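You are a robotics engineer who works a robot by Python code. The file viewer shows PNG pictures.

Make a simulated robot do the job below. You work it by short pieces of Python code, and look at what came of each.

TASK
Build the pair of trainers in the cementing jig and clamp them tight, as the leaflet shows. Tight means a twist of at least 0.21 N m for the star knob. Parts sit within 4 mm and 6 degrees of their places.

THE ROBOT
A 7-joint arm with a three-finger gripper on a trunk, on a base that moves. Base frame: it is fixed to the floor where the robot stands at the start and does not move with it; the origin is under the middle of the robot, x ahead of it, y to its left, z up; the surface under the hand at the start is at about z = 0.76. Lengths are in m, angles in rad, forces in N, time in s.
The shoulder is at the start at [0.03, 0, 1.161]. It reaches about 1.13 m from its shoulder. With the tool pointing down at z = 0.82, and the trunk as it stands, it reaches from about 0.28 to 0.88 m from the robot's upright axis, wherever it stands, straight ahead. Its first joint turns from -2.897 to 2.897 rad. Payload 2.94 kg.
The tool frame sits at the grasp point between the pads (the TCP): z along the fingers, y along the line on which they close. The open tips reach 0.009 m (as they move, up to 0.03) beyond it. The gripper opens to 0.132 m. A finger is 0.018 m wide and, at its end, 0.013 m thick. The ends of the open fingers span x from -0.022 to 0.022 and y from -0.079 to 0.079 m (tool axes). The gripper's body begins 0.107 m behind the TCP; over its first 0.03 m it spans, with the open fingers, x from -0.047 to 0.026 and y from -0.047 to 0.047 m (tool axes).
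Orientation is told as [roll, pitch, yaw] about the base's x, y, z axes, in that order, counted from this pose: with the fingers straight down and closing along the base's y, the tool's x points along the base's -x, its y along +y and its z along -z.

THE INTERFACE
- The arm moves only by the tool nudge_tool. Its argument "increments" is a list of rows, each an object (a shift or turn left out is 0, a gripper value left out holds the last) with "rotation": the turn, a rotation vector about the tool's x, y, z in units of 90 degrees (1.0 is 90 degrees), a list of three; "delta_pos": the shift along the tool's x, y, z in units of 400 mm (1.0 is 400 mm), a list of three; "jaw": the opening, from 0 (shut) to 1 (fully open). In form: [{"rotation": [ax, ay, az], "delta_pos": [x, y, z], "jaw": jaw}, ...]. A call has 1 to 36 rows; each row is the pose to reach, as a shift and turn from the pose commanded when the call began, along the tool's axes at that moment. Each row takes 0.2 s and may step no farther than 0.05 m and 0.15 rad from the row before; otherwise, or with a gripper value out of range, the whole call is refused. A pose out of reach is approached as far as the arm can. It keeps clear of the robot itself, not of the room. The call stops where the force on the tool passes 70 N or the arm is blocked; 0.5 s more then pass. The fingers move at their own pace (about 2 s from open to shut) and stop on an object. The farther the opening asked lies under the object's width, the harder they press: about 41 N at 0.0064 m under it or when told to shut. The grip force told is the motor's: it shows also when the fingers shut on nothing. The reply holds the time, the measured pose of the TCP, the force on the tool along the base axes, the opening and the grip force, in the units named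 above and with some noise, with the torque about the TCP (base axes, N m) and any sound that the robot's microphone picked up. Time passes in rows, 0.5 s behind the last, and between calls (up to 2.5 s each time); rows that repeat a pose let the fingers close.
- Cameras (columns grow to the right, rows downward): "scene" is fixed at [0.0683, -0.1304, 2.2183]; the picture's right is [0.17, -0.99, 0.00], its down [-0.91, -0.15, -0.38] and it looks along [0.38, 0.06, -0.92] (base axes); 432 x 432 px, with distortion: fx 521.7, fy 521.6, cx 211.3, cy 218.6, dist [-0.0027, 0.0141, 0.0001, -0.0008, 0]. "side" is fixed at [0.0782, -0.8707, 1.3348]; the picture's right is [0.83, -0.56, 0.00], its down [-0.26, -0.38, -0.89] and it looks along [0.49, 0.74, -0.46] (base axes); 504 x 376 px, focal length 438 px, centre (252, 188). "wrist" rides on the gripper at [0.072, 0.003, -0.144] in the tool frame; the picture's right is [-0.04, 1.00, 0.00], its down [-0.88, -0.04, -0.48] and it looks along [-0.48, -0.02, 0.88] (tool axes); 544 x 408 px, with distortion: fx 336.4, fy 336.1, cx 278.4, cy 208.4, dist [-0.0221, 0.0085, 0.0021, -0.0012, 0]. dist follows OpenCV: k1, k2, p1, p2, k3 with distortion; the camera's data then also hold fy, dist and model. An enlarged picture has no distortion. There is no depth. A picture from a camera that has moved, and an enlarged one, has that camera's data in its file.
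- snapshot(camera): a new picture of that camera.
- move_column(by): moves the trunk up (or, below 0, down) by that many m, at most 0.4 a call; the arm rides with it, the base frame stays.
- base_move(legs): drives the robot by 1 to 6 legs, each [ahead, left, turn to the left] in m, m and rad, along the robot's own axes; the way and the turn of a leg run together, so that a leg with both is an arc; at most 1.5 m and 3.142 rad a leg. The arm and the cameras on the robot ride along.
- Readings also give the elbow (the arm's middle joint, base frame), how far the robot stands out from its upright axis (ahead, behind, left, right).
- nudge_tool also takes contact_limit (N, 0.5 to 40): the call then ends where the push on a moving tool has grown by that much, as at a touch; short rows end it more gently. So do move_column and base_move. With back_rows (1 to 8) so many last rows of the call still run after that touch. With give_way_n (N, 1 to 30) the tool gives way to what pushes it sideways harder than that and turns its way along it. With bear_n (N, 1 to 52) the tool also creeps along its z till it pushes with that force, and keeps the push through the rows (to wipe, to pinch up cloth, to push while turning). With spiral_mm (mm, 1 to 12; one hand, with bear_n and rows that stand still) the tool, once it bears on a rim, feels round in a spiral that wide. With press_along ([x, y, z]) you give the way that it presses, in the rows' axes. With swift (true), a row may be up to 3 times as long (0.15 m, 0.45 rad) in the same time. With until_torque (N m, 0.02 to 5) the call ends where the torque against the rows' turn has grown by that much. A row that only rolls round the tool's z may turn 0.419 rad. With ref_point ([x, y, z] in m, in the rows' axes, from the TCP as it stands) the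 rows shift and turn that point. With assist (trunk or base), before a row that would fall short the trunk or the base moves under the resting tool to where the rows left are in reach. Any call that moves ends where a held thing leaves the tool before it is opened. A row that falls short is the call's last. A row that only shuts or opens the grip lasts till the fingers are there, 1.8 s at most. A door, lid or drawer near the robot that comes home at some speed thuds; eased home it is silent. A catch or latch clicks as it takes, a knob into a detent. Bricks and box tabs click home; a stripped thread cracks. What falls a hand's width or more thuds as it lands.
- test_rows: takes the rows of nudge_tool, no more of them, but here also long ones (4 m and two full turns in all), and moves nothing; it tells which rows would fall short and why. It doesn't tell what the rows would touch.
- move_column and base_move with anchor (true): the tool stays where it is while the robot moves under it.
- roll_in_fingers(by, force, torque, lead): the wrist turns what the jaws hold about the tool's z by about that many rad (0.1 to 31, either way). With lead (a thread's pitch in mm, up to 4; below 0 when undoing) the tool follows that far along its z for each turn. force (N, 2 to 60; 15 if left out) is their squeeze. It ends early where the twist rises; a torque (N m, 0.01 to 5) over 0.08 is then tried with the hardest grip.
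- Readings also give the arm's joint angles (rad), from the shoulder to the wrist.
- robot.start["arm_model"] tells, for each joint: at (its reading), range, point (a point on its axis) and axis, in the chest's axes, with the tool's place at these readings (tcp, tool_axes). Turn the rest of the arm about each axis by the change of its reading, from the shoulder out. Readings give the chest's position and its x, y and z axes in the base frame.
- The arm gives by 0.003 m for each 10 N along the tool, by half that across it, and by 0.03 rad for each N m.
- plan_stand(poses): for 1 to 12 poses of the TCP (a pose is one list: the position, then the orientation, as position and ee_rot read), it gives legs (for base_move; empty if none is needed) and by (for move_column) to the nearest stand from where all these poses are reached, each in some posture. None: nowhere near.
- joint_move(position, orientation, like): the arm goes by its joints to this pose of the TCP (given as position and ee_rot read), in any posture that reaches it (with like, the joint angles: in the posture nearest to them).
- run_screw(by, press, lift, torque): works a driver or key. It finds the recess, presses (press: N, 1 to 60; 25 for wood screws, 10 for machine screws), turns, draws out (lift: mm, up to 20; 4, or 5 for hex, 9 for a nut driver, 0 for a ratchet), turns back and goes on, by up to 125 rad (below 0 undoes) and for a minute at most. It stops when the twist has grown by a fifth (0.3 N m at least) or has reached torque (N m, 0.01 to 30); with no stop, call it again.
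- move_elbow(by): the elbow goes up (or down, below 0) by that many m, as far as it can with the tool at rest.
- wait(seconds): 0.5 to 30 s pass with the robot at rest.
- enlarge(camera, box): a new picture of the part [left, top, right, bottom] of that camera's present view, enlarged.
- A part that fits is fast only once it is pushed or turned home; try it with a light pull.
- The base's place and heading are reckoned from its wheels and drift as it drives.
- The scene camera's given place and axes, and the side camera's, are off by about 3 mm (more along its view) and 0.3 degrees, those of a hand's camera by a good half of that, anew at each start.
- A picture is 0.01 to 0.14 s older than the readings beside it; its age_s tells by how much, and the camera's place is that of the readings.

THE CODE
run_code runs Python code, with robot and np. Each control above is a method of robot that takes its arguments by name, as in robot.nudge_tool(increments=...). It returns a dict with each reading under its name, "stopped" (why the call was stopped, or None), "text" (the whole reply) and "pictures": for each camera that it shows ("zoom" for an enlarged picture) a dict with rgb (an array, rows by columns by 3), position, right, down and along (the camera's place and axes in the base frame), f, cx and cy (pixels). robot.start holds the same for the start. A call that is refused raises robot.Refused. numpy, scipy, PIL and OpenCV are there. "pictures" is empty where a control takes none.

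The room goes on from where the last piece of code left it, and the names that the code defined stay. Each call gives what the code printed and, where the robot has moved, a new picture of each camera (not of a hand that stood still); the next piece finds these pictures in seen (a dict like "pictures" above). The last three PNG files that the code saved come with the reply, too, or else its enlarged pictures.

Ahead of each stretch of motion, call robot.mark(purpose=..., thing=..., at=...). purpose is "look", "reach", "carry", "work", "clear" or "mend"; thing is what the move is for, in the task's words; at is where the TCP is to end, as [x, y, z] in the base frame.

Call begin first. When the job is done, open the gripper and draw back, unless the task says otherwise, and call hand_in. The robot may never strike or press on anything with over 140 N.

Request:
begin()

```text
The code runs in /workdir/runs/start0.
t: 0.0
position: [0.4287, -0.2181, 1.1615]
ee_rot: [0.001, 0.003, 0.0]
contact_force: [0.0, 1.1, -0.6]
wrist_torque: [-0.02, 0.01, 0.02]
grip_width: 0.132
finger_force: 0.0
joint angles: [0.504, -0.099, 0.328, 1.843, 0.002, 1.07, -0.506]
elbow: [0.0891, -0.0345, 1.5958]
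trunk travel left (down, up): [-0.225, 0.315]
robot x, y, heading: [-0.0003, 0.0028, 0.002]
stands out: [0.49, 0.27, 0.273, 0.307]
chest position: [0.0032, -0.0008, 1.1606]
chest axes: [[1.0, 0.0, -0.0028], [0.0, 1.0, 0.0003], [0.0028, -0.0003, 1.0]]
at 0 s; pictures: scene, wrist, side
```

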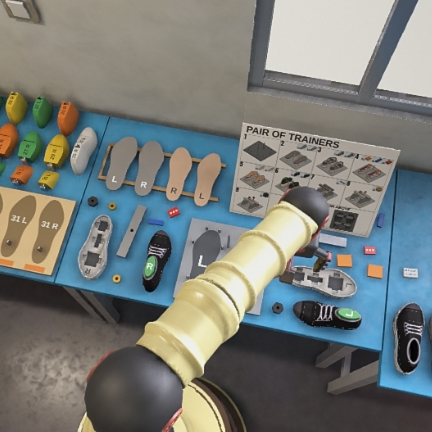

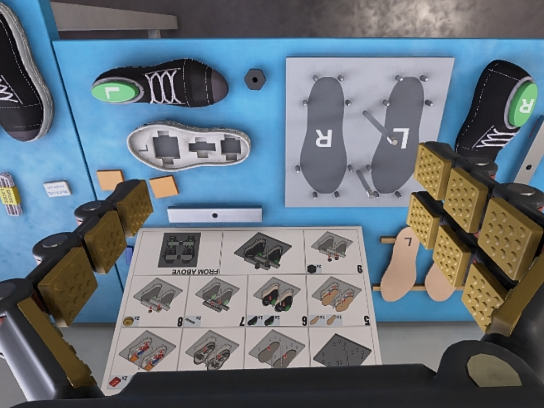

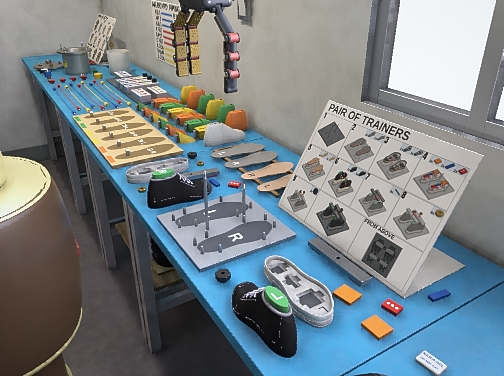

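```python
from PIL import Image
import cv2
print(robot.start.keys())
print(robot.start['arm_model'])
for k,v in robot.start['pictures'].items():
    print(k,{a:b for a,b in v.items() if a!='rgb'})
def save(p,name):
    Image.fromarray(p['rgb']).save(name)
def zoom(cam,box,name=None):
    r=robot.enlarge(camera=cam,box=box)
    p=r['pictures']['zoom']
    if name: save(p,name)
    return p
z1=zoom('side',[275,95,490,310],'z1.png')
z2=zoom('scene',[225,115,405,245],'z2.png')
print(z1['rgb'].shape,{a:b for a,b in z1.items() if a!='rgb'})
z3=zoom('wrist',[100,220,385,400],'z3.png')
```

```text
dict_keys(['stopped', 'text', 't', 'position', 'ee_rot', 'contact_force', 'wrist_torque', 'grip_width', 'finger_force', 'joint angles', 'elbow', 'trunk travel left (down, up)', 'robot x, y, heading', 'stands out', 'chest position', 'chest axes', 'pictures', 'arm_model'])
{'at': [0.5051, -0.10018, 0.32725, 1.84272, 0.00105, 1.07006, -0.50562], 'range': [[-2.86234, 2.86234], [-1.46608, 2.05949], [-0.45379, 1.65806], [0.03491, 2.56563], [-2.86234, 2.86234], [-2.00713, 2.00713], [-3.00197, 3.00197]], 'point': [[0.0272, 0.0003, -0.1769], [0.0267, 0.0004, 0.0011], [0.0065, 0.0113, 0.2236], [0.0854, -0.0326, 0.4323], [0.2044, -0.0984, 0.4059], [0.4205, -0.2177, 0.2722], [0.4208, -0.2177, 0.2022]], 'axis': [[0.0028, -0.0003, -1.0], [0.4839, 0.8751, 0.0011], [0.4839, 0.8751, 0.0011], [0.4839, 0.8751, 0.0011], [0.7697, -0.425, -0.4763], [0.4843, 0.8749, 0.0019], [0.0046, -0.0004, -1.0]], 'slides': [False, False, False, False, False, False, False], 'tcp': [0.4217, -0.2178, 0.0042], 'tool_axes': [[-1.0, 0.0, -0.0046], [0.0, 1.0, -0.0004], [0.0046, -0.0004, -1.0]]}
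scene {'position': array([ 0.0683, -0.1304,  2.2183]), 'right': array([ 0.1657, -0.9862,  0.    ]), 'down': array([-0.9105, -0.153 , -0.3841]), 'along': array([ 0.3788,  0.0636, -0.9233]), 'f': 521.7, 'cx': 211.3, 'cy': 218.6, 'fy': 521.6, 'dist': array([-0.0027,  0.0141,  0.0001, -0.0008,  0.    ]), 'model': 'radial', 'age_s': 0.082}
wrist {'position': array([ 0.3554, -0.2153,  1.3045]), 'right': array([4.270e-02, 9.991e-01, 2.000e-04]), 'down': array([ 0.8794, -0.0376,  0.4747]), 'along': array([ 0.4743, -0.0201, -0.8802]), 'f': 336.4, 'cx': 278.4, 'cy': 208.4, 'fy': 336.1, 'dist': array([-0.0221,  0.0085,  0.0021, -0.0012,  0.    ]), 'model': 'radial', 'age_s': 0.096}
side {'position': array([ 0.0782, -0.8707,  1.3348]), 'right': array([ 0.8309, -0.5565,  0.    ]), 'down': array([-0.2556, -0.3817, -0.8882]), 'along': array([ 0.4943,  0.738 , -0.4594]), 'f': 438.5, 'cx': 252.0, 'cy': 188.0, 'age_s': 0.083}
(376, 504, 3) {'position': array([ 0.0782, -0.8707,  1.3348]), 'right': array([ 0.8309, -0.5565,  0.    ]), 'down': array([-0.2556, -0.3817, -0.8882]), 'along': array([ 0.4943,  0.738 , -0.4594]), 'f': 766.9, 'cx': 63.3, 'cy': 162.6, 'age_s': 0.083}
at 0 s; pictures: z1.png, z2.png, z3.png
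```

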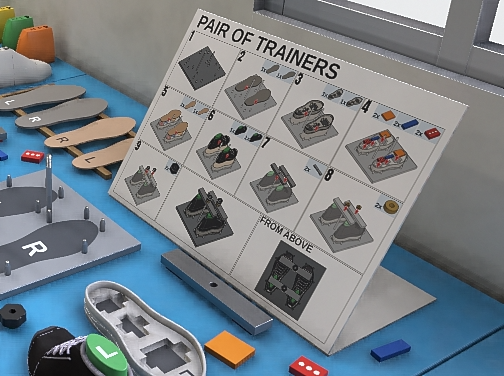

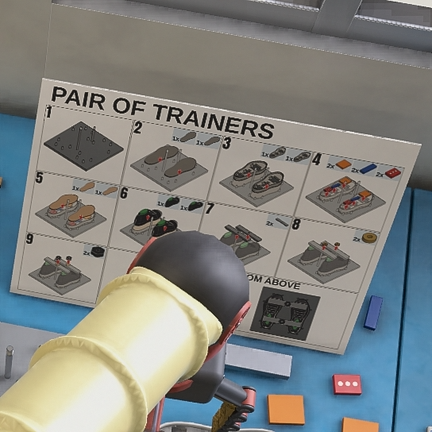

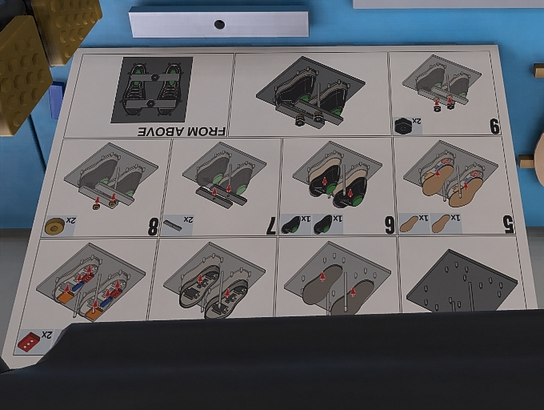

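```python
def up(p,s=2,rot=False):
    a=p['rgb']
    if rot: a=a[::-1,::-1]
    return cv2.resize(a,None,fx=s,fy=s,interpolation=cv2.INTER_CUBIC)
def grid(ims,n):
    rows=[]
    for i in range(0,len(ims),n):
        r=ims[i:i+n]
        while len(r)<n: r.append(np.zeros_like(ims[0]))
        rows.append(np.hstack(r))
    return np.vstack(rows)
def sv(a,name): Image.fromarray(np.ascontiguousarray(a)).save(name)
A=[zoom('wrist',b) for b in ([295,228,385,296],[215,228,305,296],[135,228,225,296],[295,270,385,338])]
sv(grid([up(p,1.5,True) for p in A],2),'a.png')
A=[zoom('wrist',b) for b in ([235,270,325,338],[175,270,265,338],[110,270,200,338],[100,310,190,378])]
sv(grid([up(p,1.5,True) for p in A],2),'b.png')
A=[zoom('wrist',b) for b in ([165,310,255,378],[230,310,320,378],[295,310,385,378])]
sv(grid([up(p,1.5,True) for p in A],2),'c.png')
```

```text
at 0 s; pictures: a.png, b.png, c.png
```

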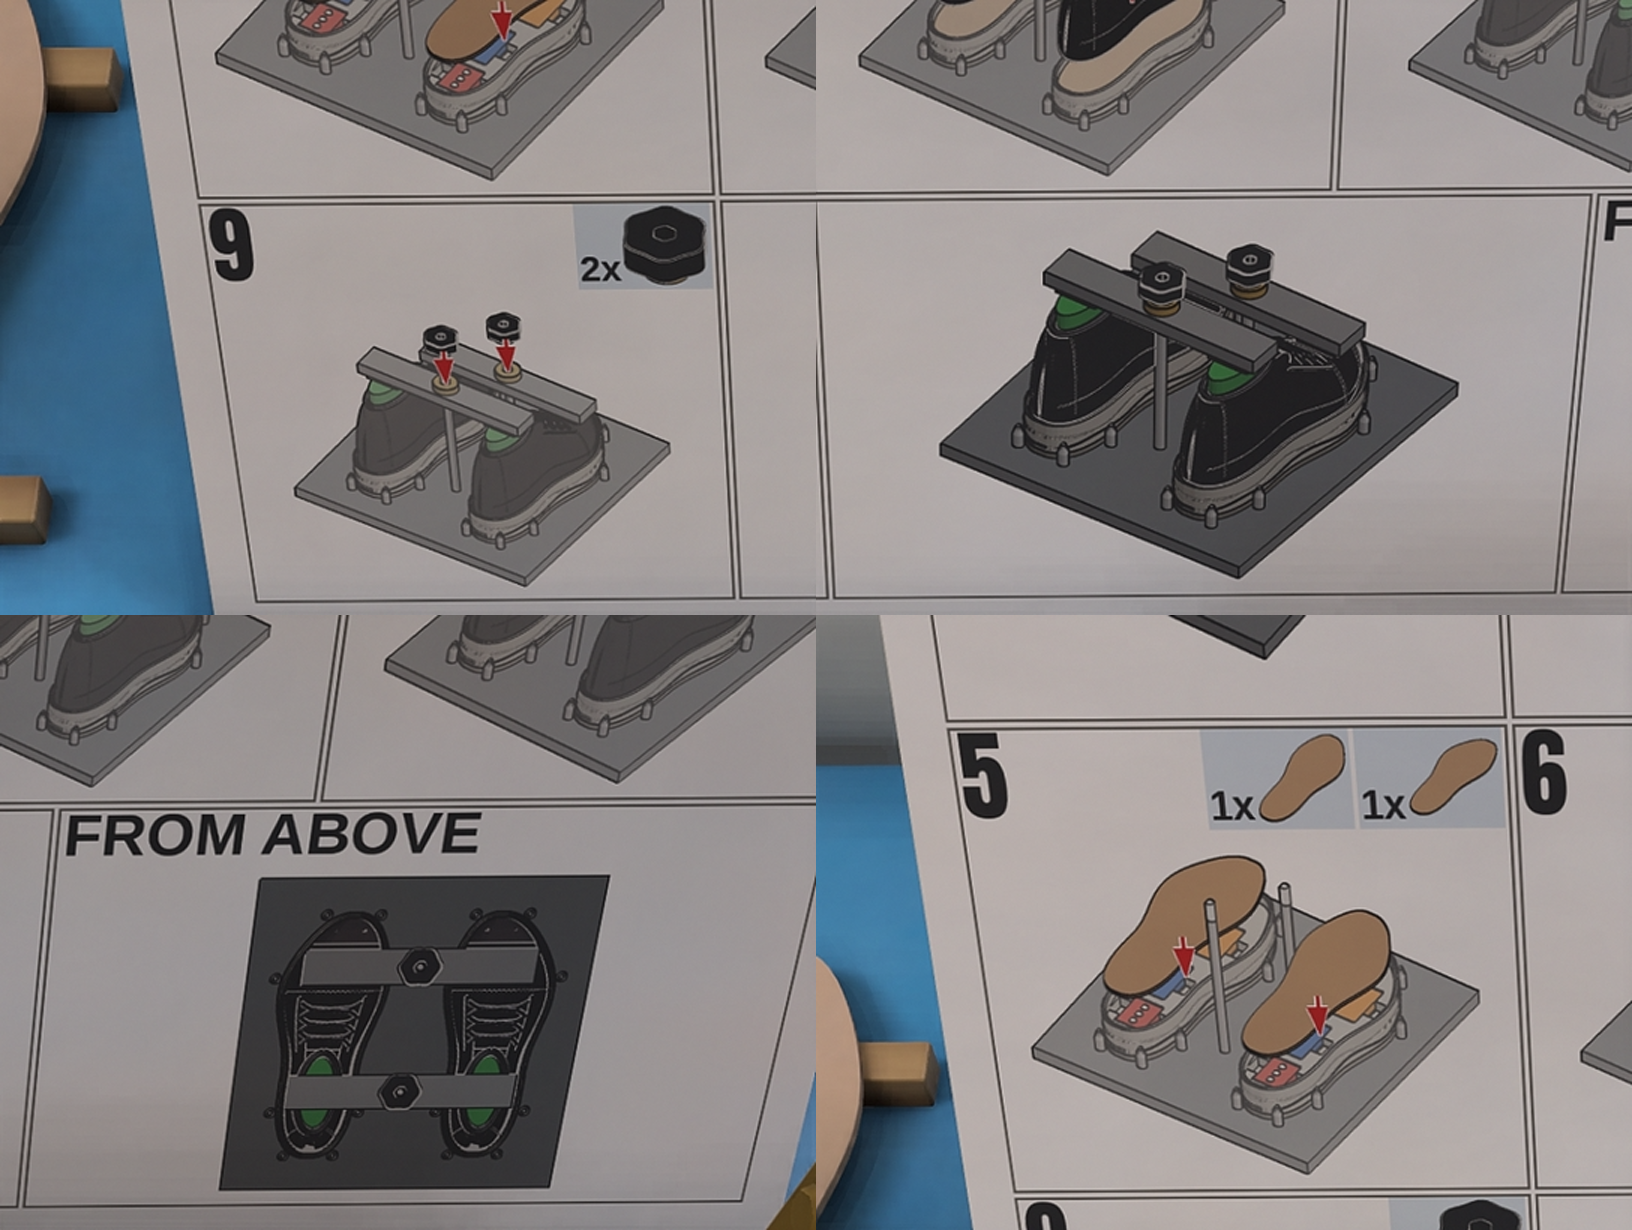

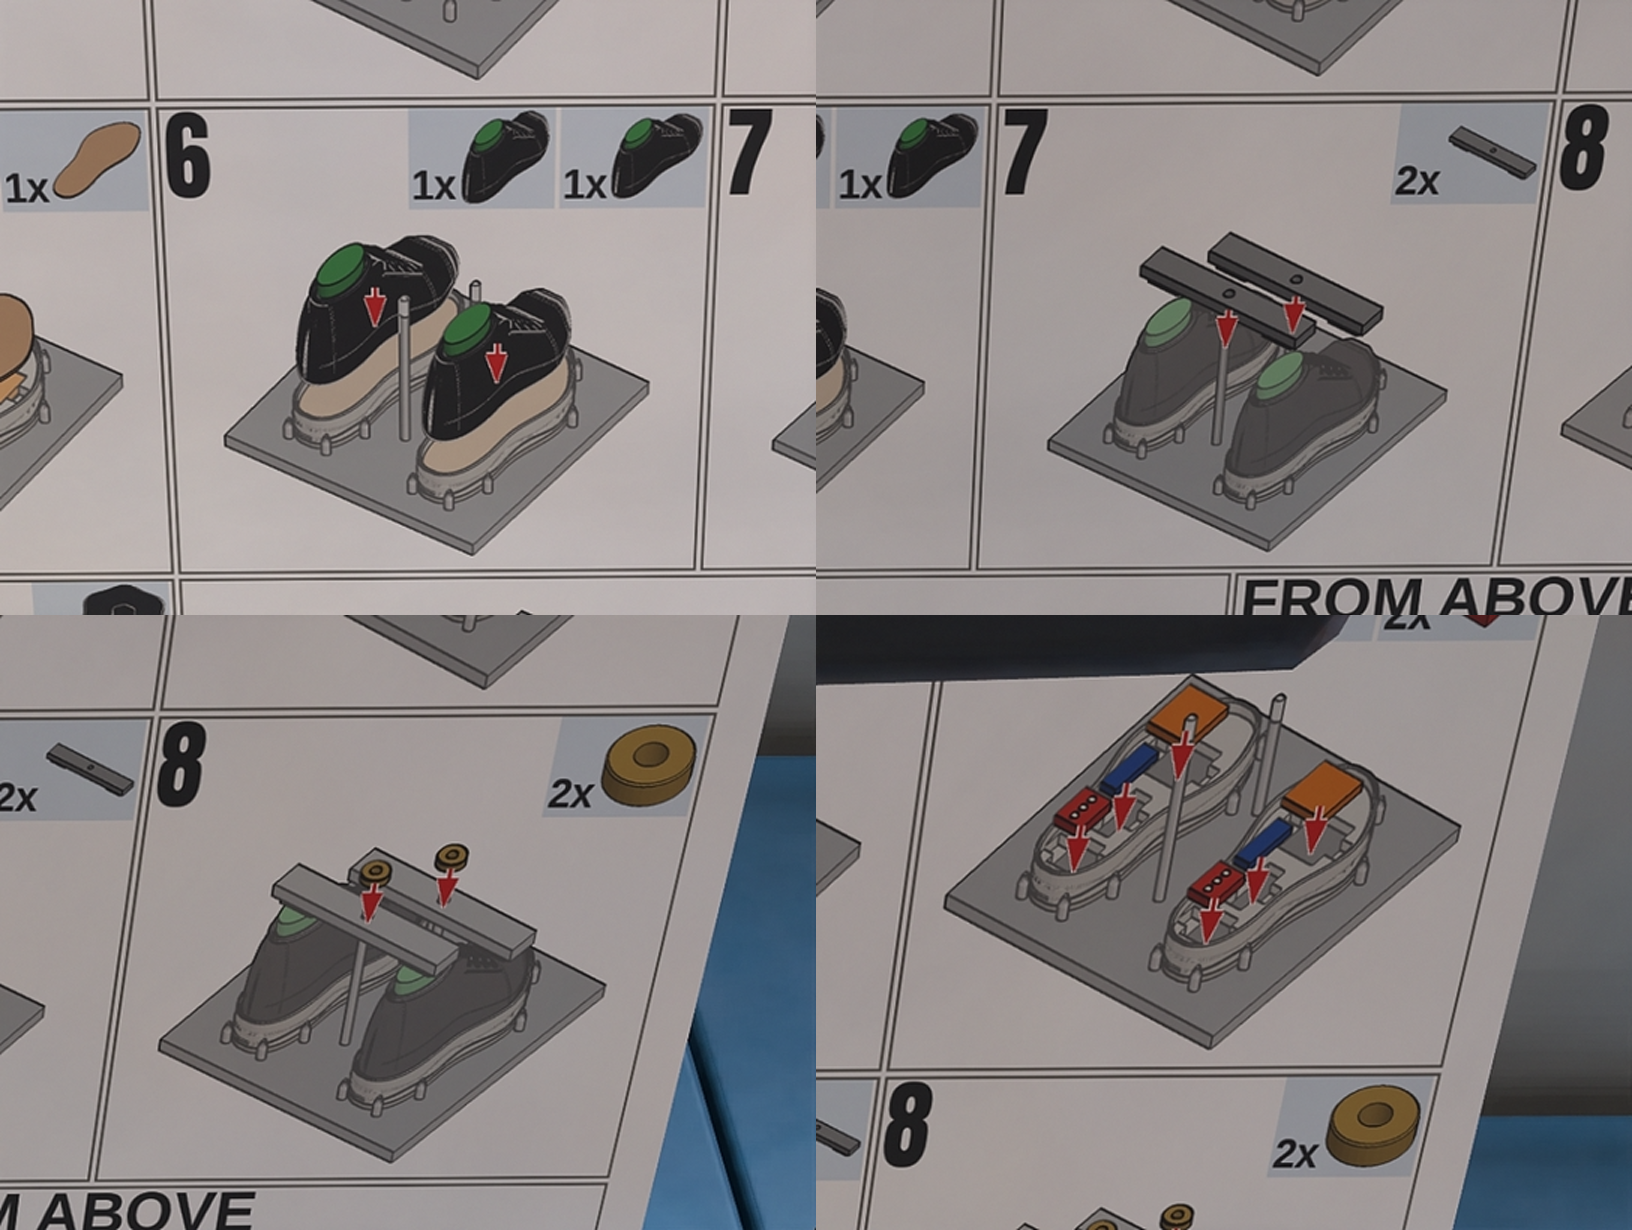

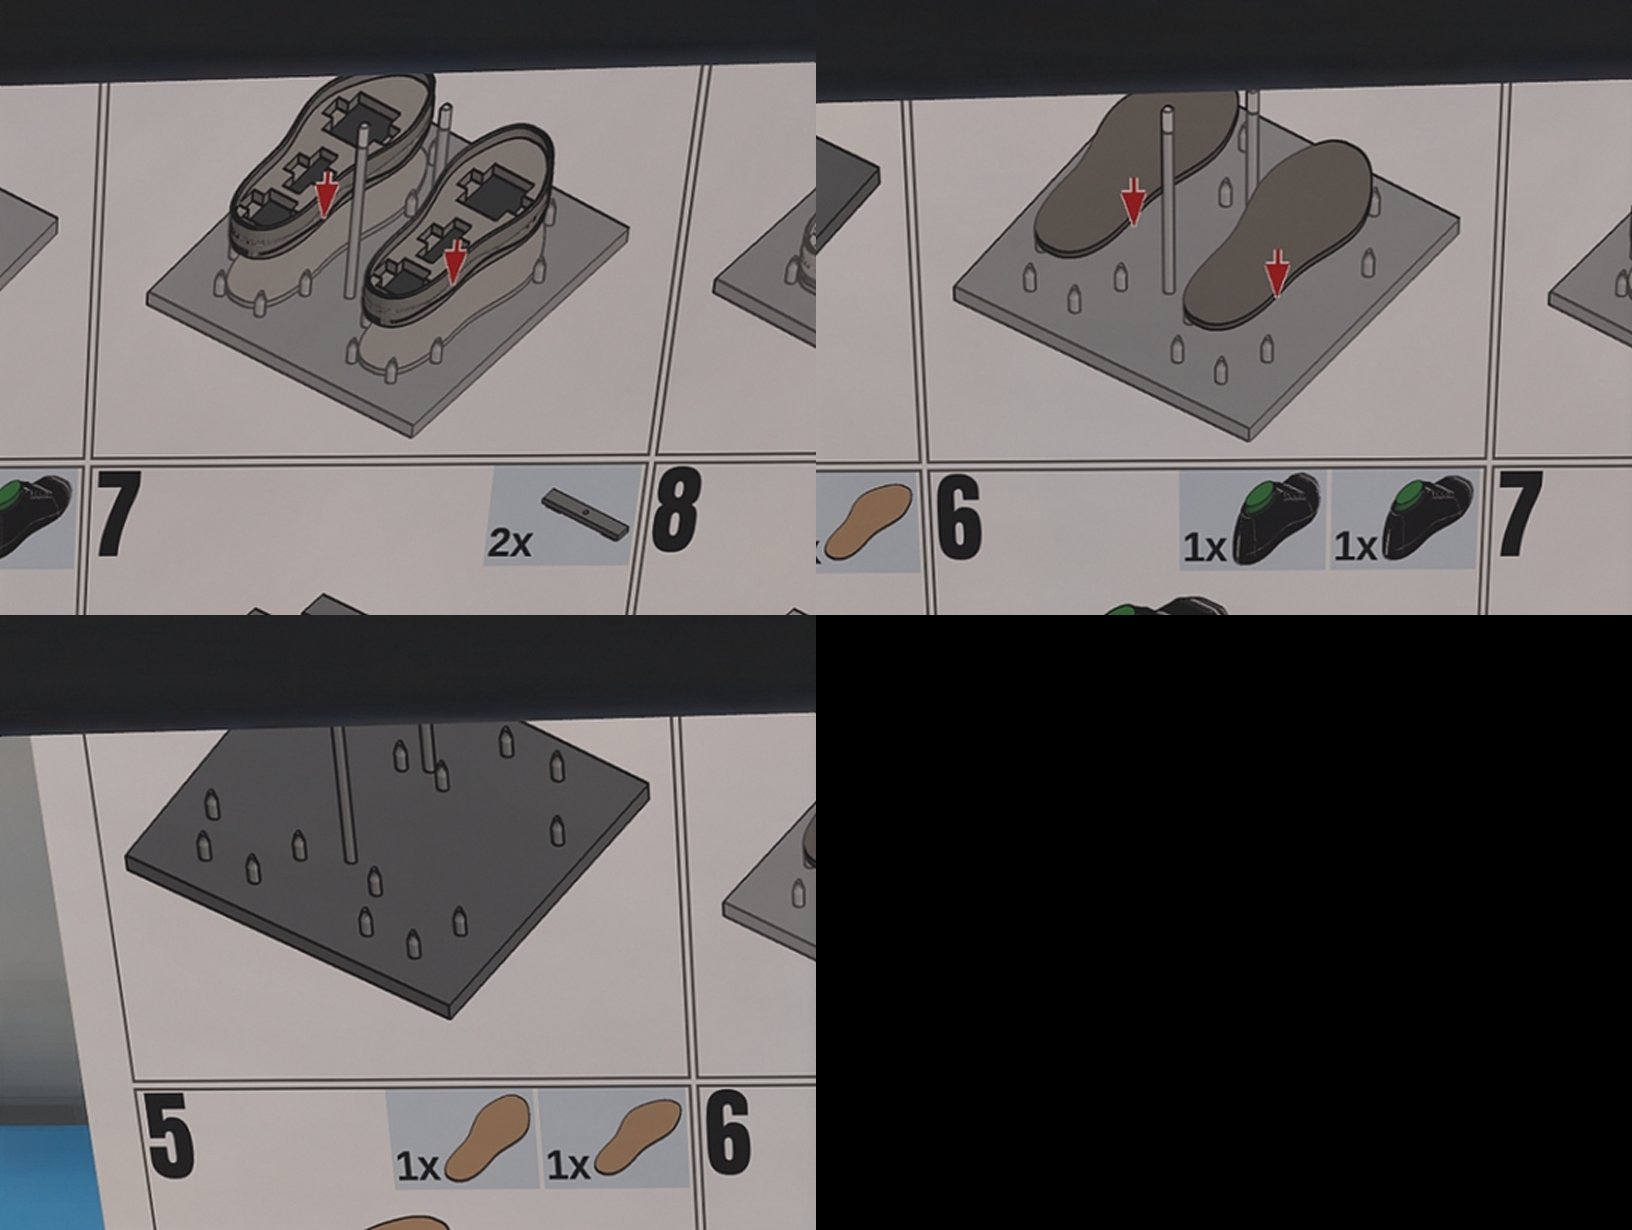

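```python
S={}
S['sL']=zoom('scene',[65,190,195,320]); S['sU']=zoom('scene',[95,115,235,255]); S['sR']=zoom('scene',[260,210,400,350]); S['sJ']=zoom('scene',[165,205,285,325])
sv(grid([up(S[k],2) for k in ['sL','sU']],2),'a.png')
sv(grid([up(S[k],2) for k in ['sR','sJ']],2),'b.png')
A=[zoom('scene',b) for b in ([265,140,320,195],[300,145,355,200],[340,150,395,205],[232,130,287,185])]
sv(grid([up(p,1.5) for p in A],2),'c.png')
```

```text
at 0 s; pictures: a.png, b.png, c.png
```

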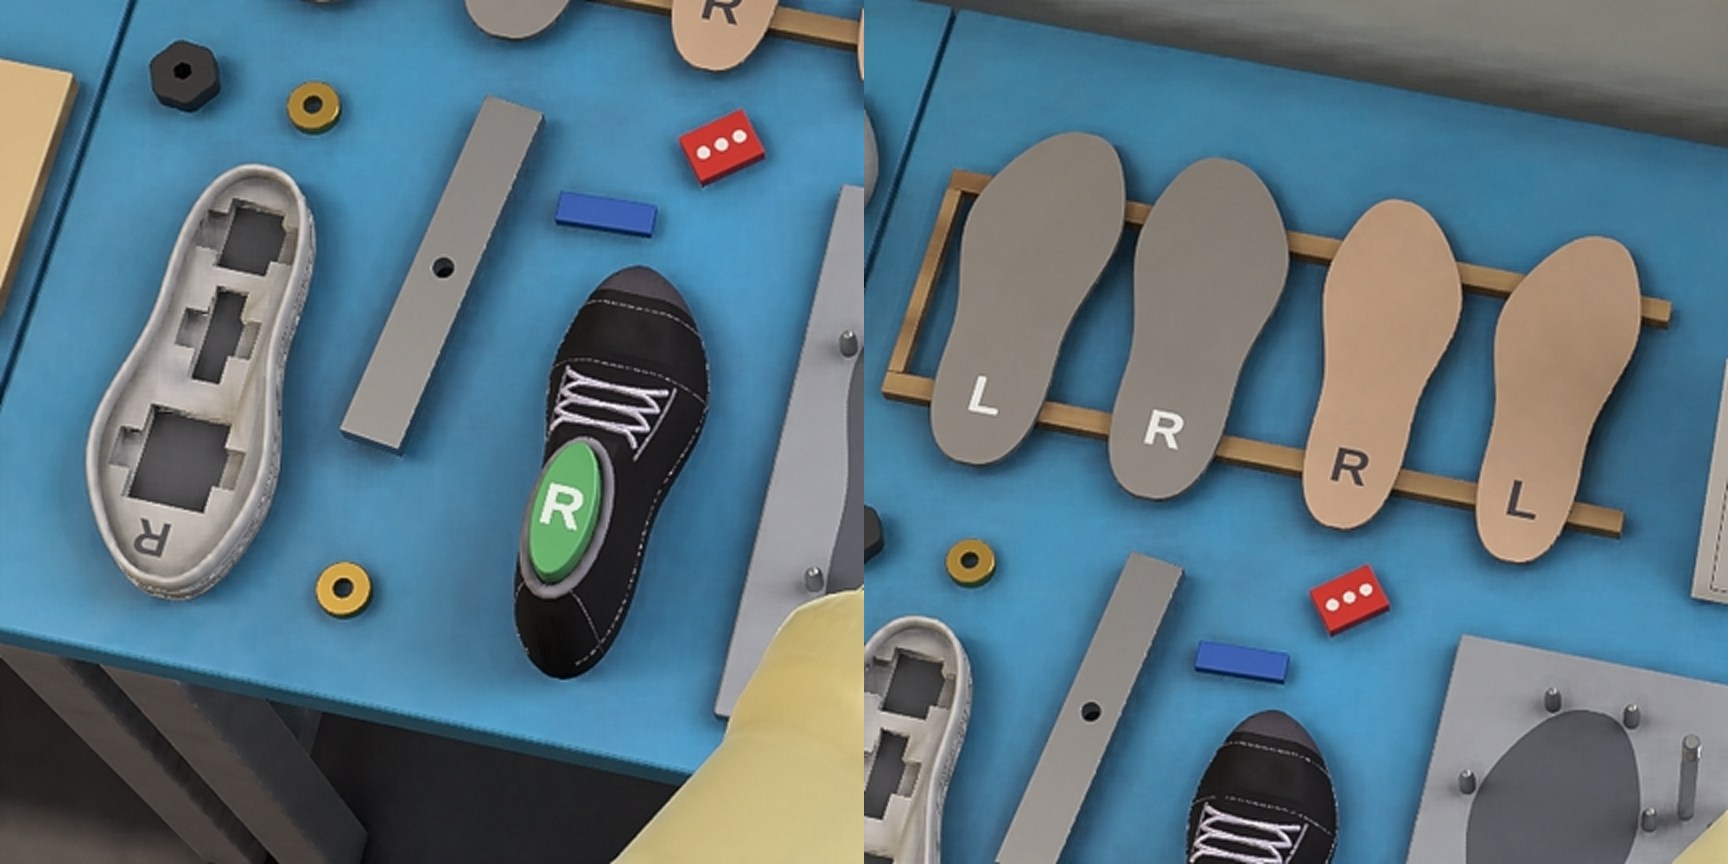

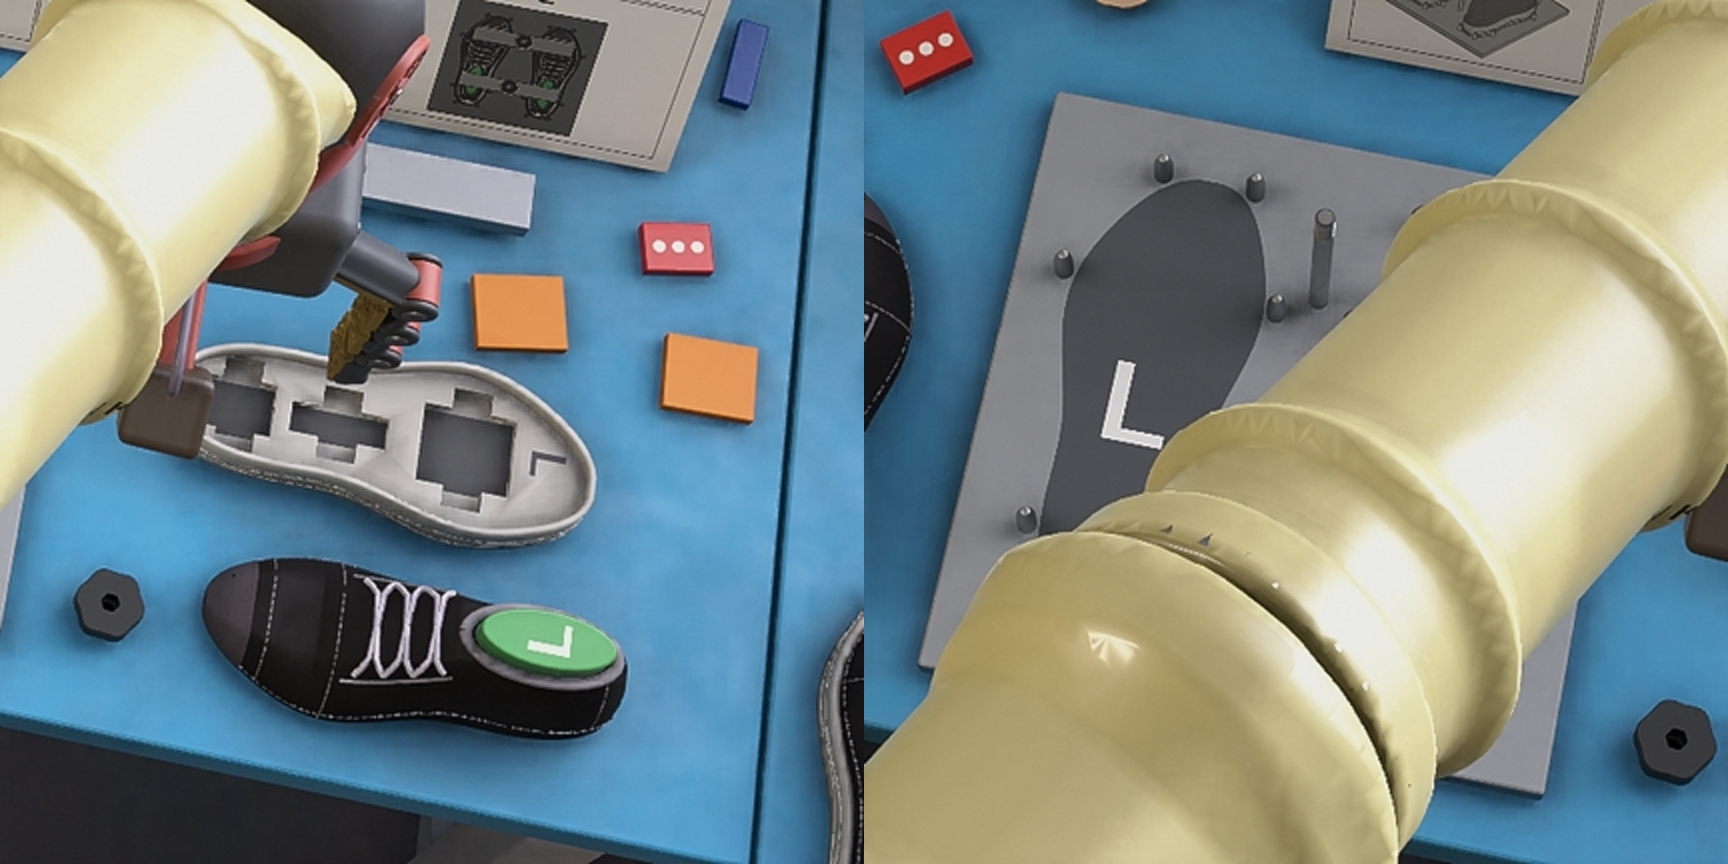

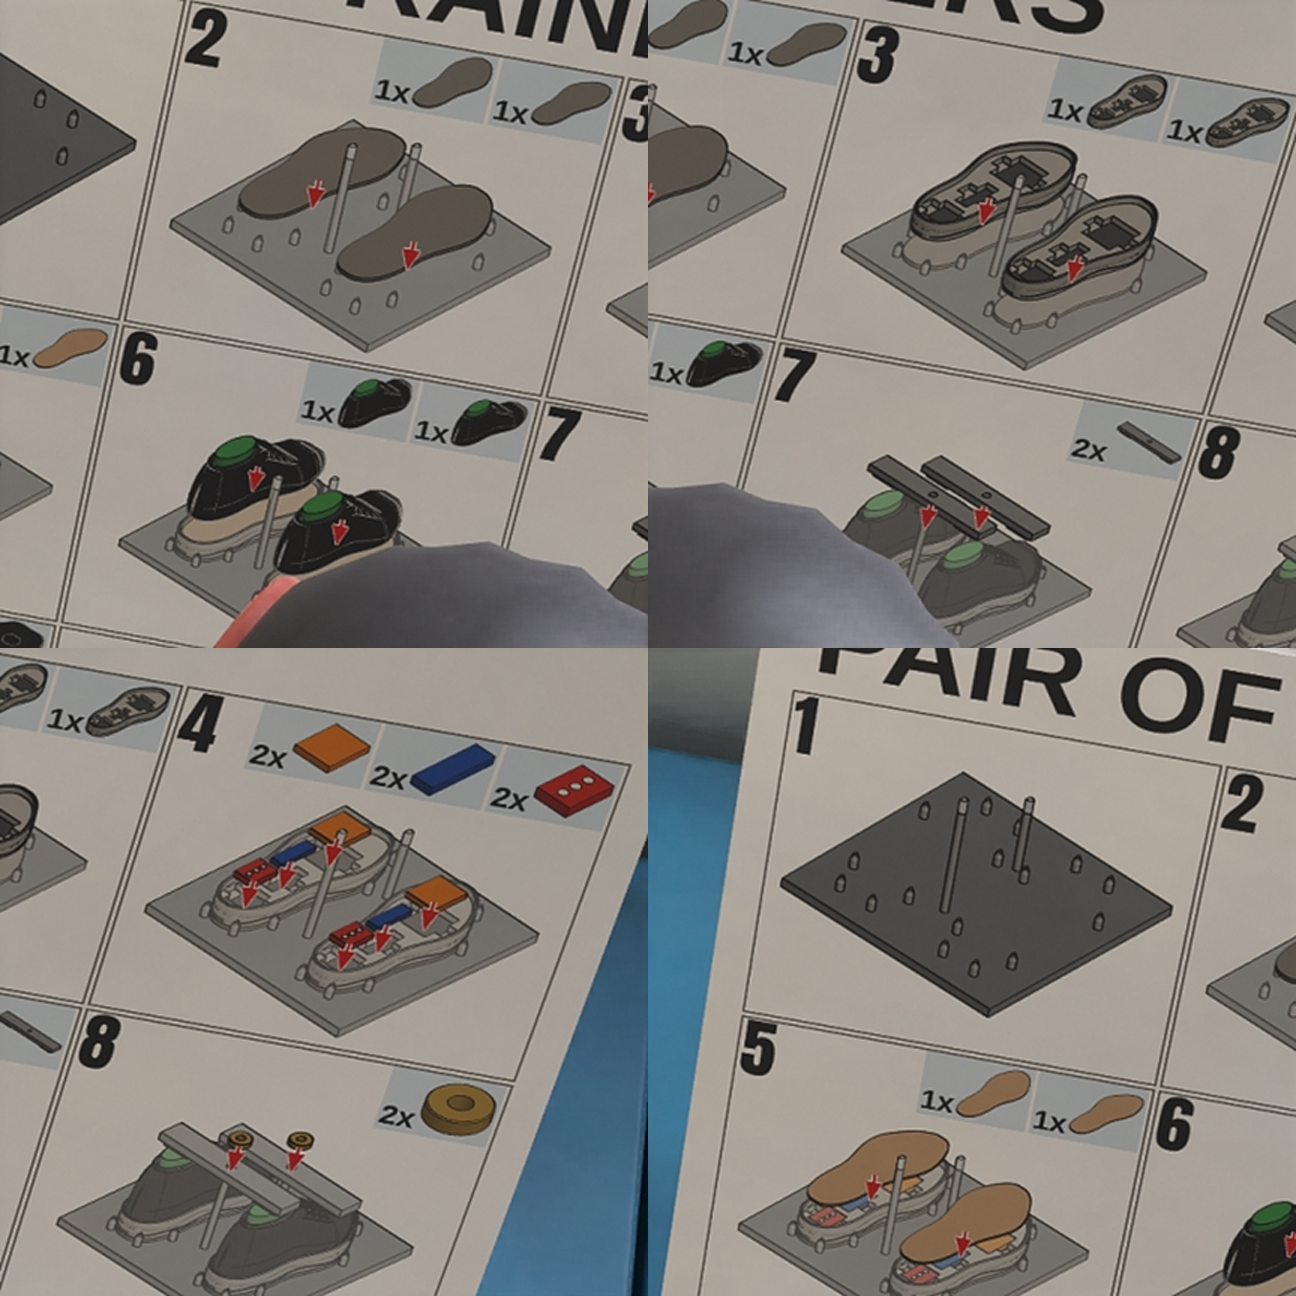

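```python
S['wJ']=zoom('wrist',[262,45,482,210]); S['dJ']=zoom('side',[150,160,300,272])
S['wR']=zoom('wrist',[75,45,295,235]); S['dR']=zoom('side',[205,225,405,375])
S['dU']=zoom('side',[190,125,310,215]); S['dL']=zoom('side',[115,135,235,225])
sv(grid([up(S['wJ'],2.5)],1),'a.png')
sv(grid([up(S[k],2) for k in ['dJ','dR','dU','dL']],2),'b.png')
sv(grid([up(S['wR'],2.5)],1),'c.png')
```

```text
at 0 s; pictures: a.png, c.png
```

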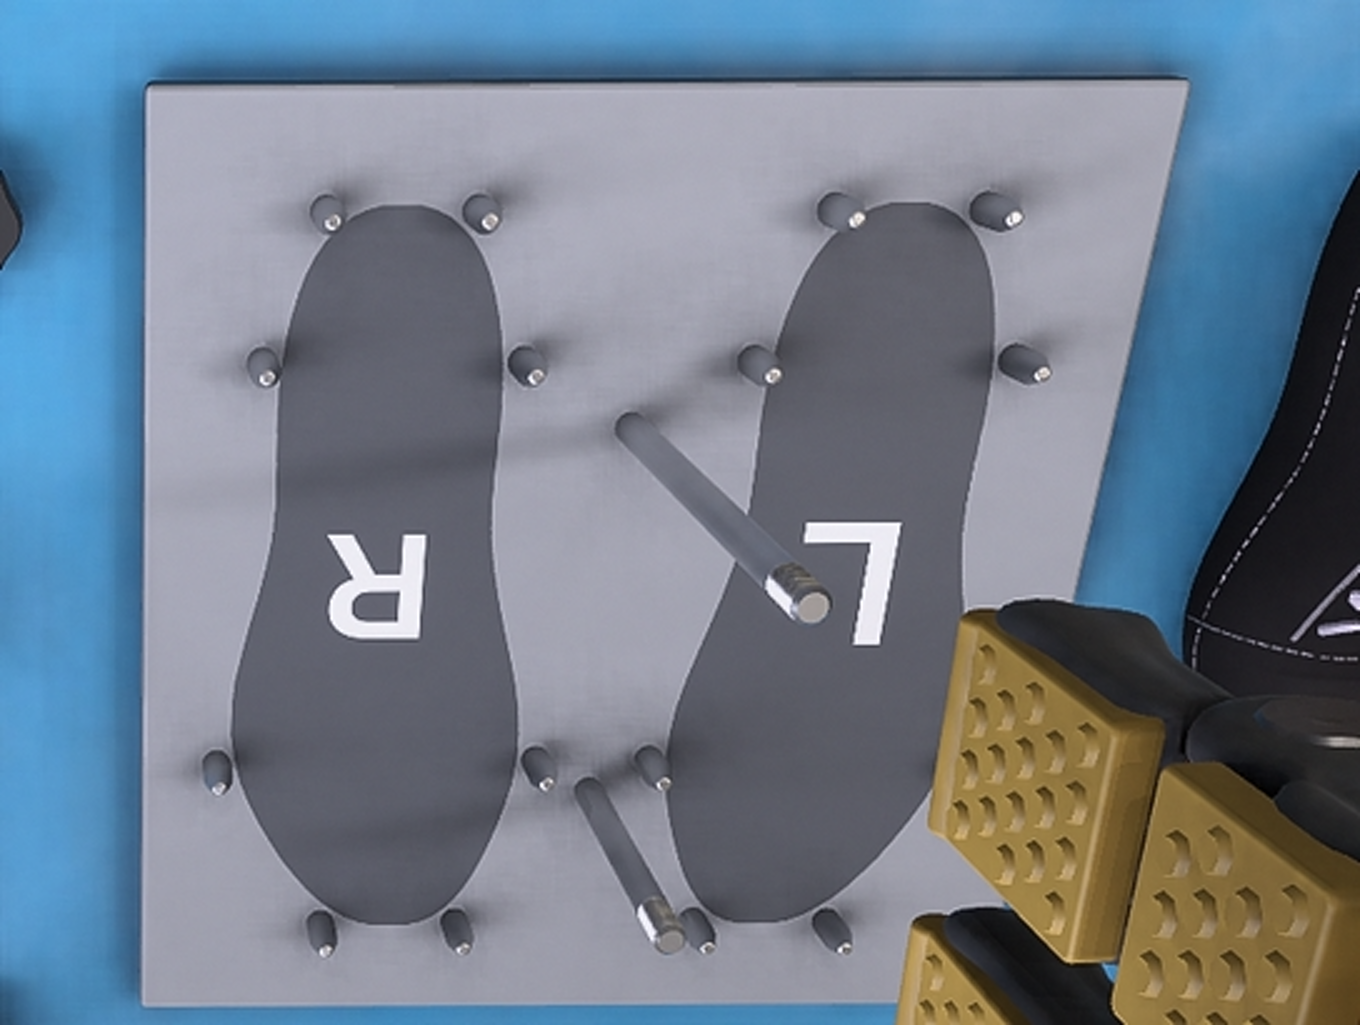

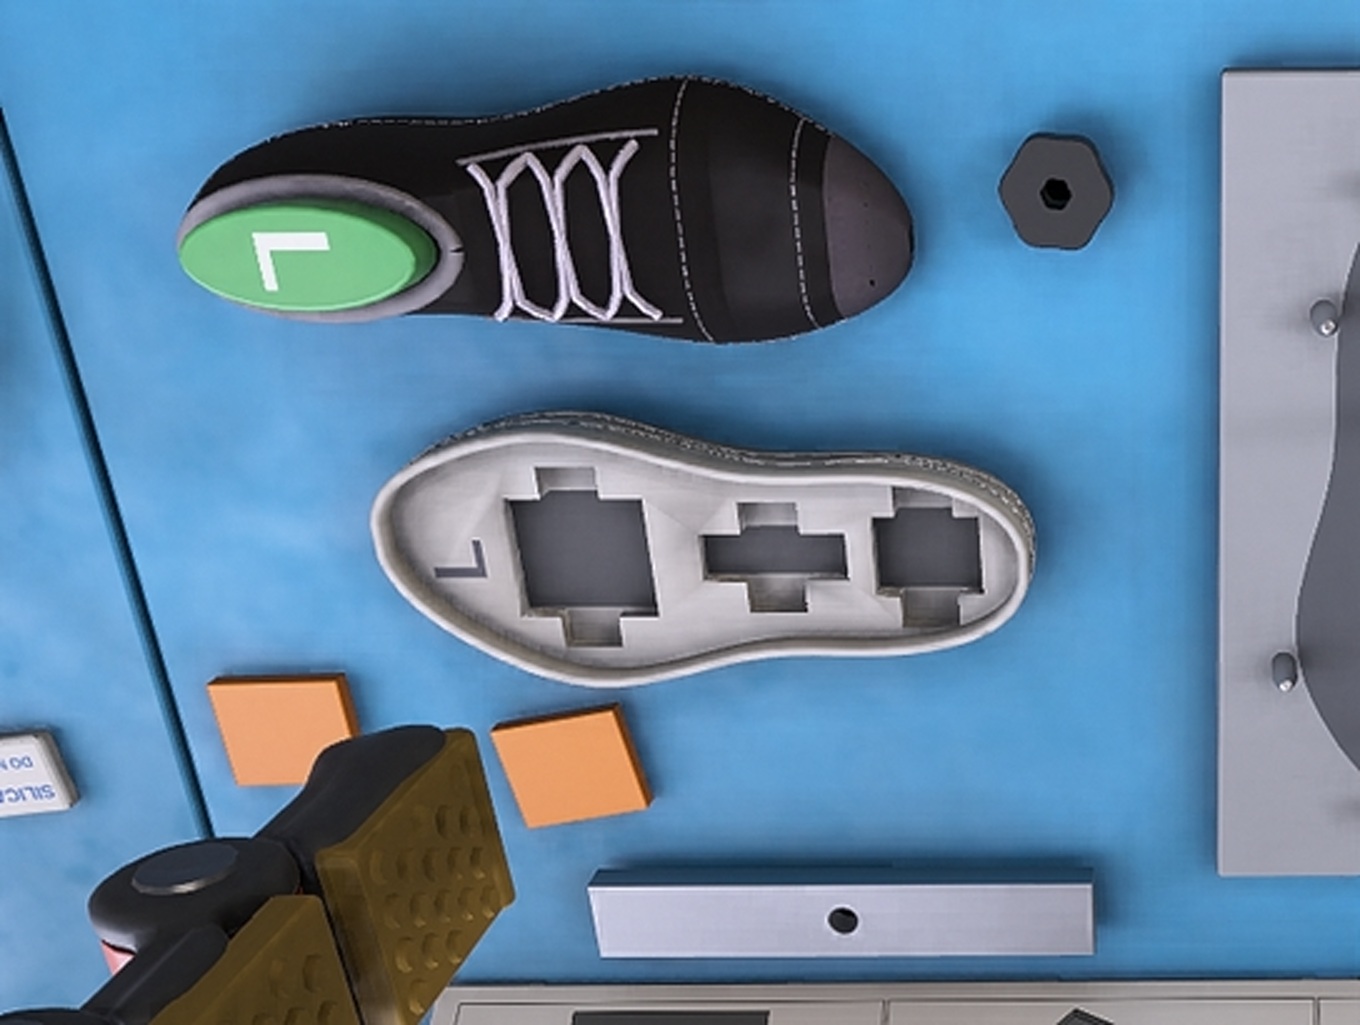

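```python
sv(up(S['dJ'],2.5),'a.png');sv(up(S['dR'],2.5),'b.png');sv(grid([up(S[k],1.7) for k in ['dU','dL']],2),'c.png')
```

```text
at 0 s; pictures: a.png, b.png, c.png
```

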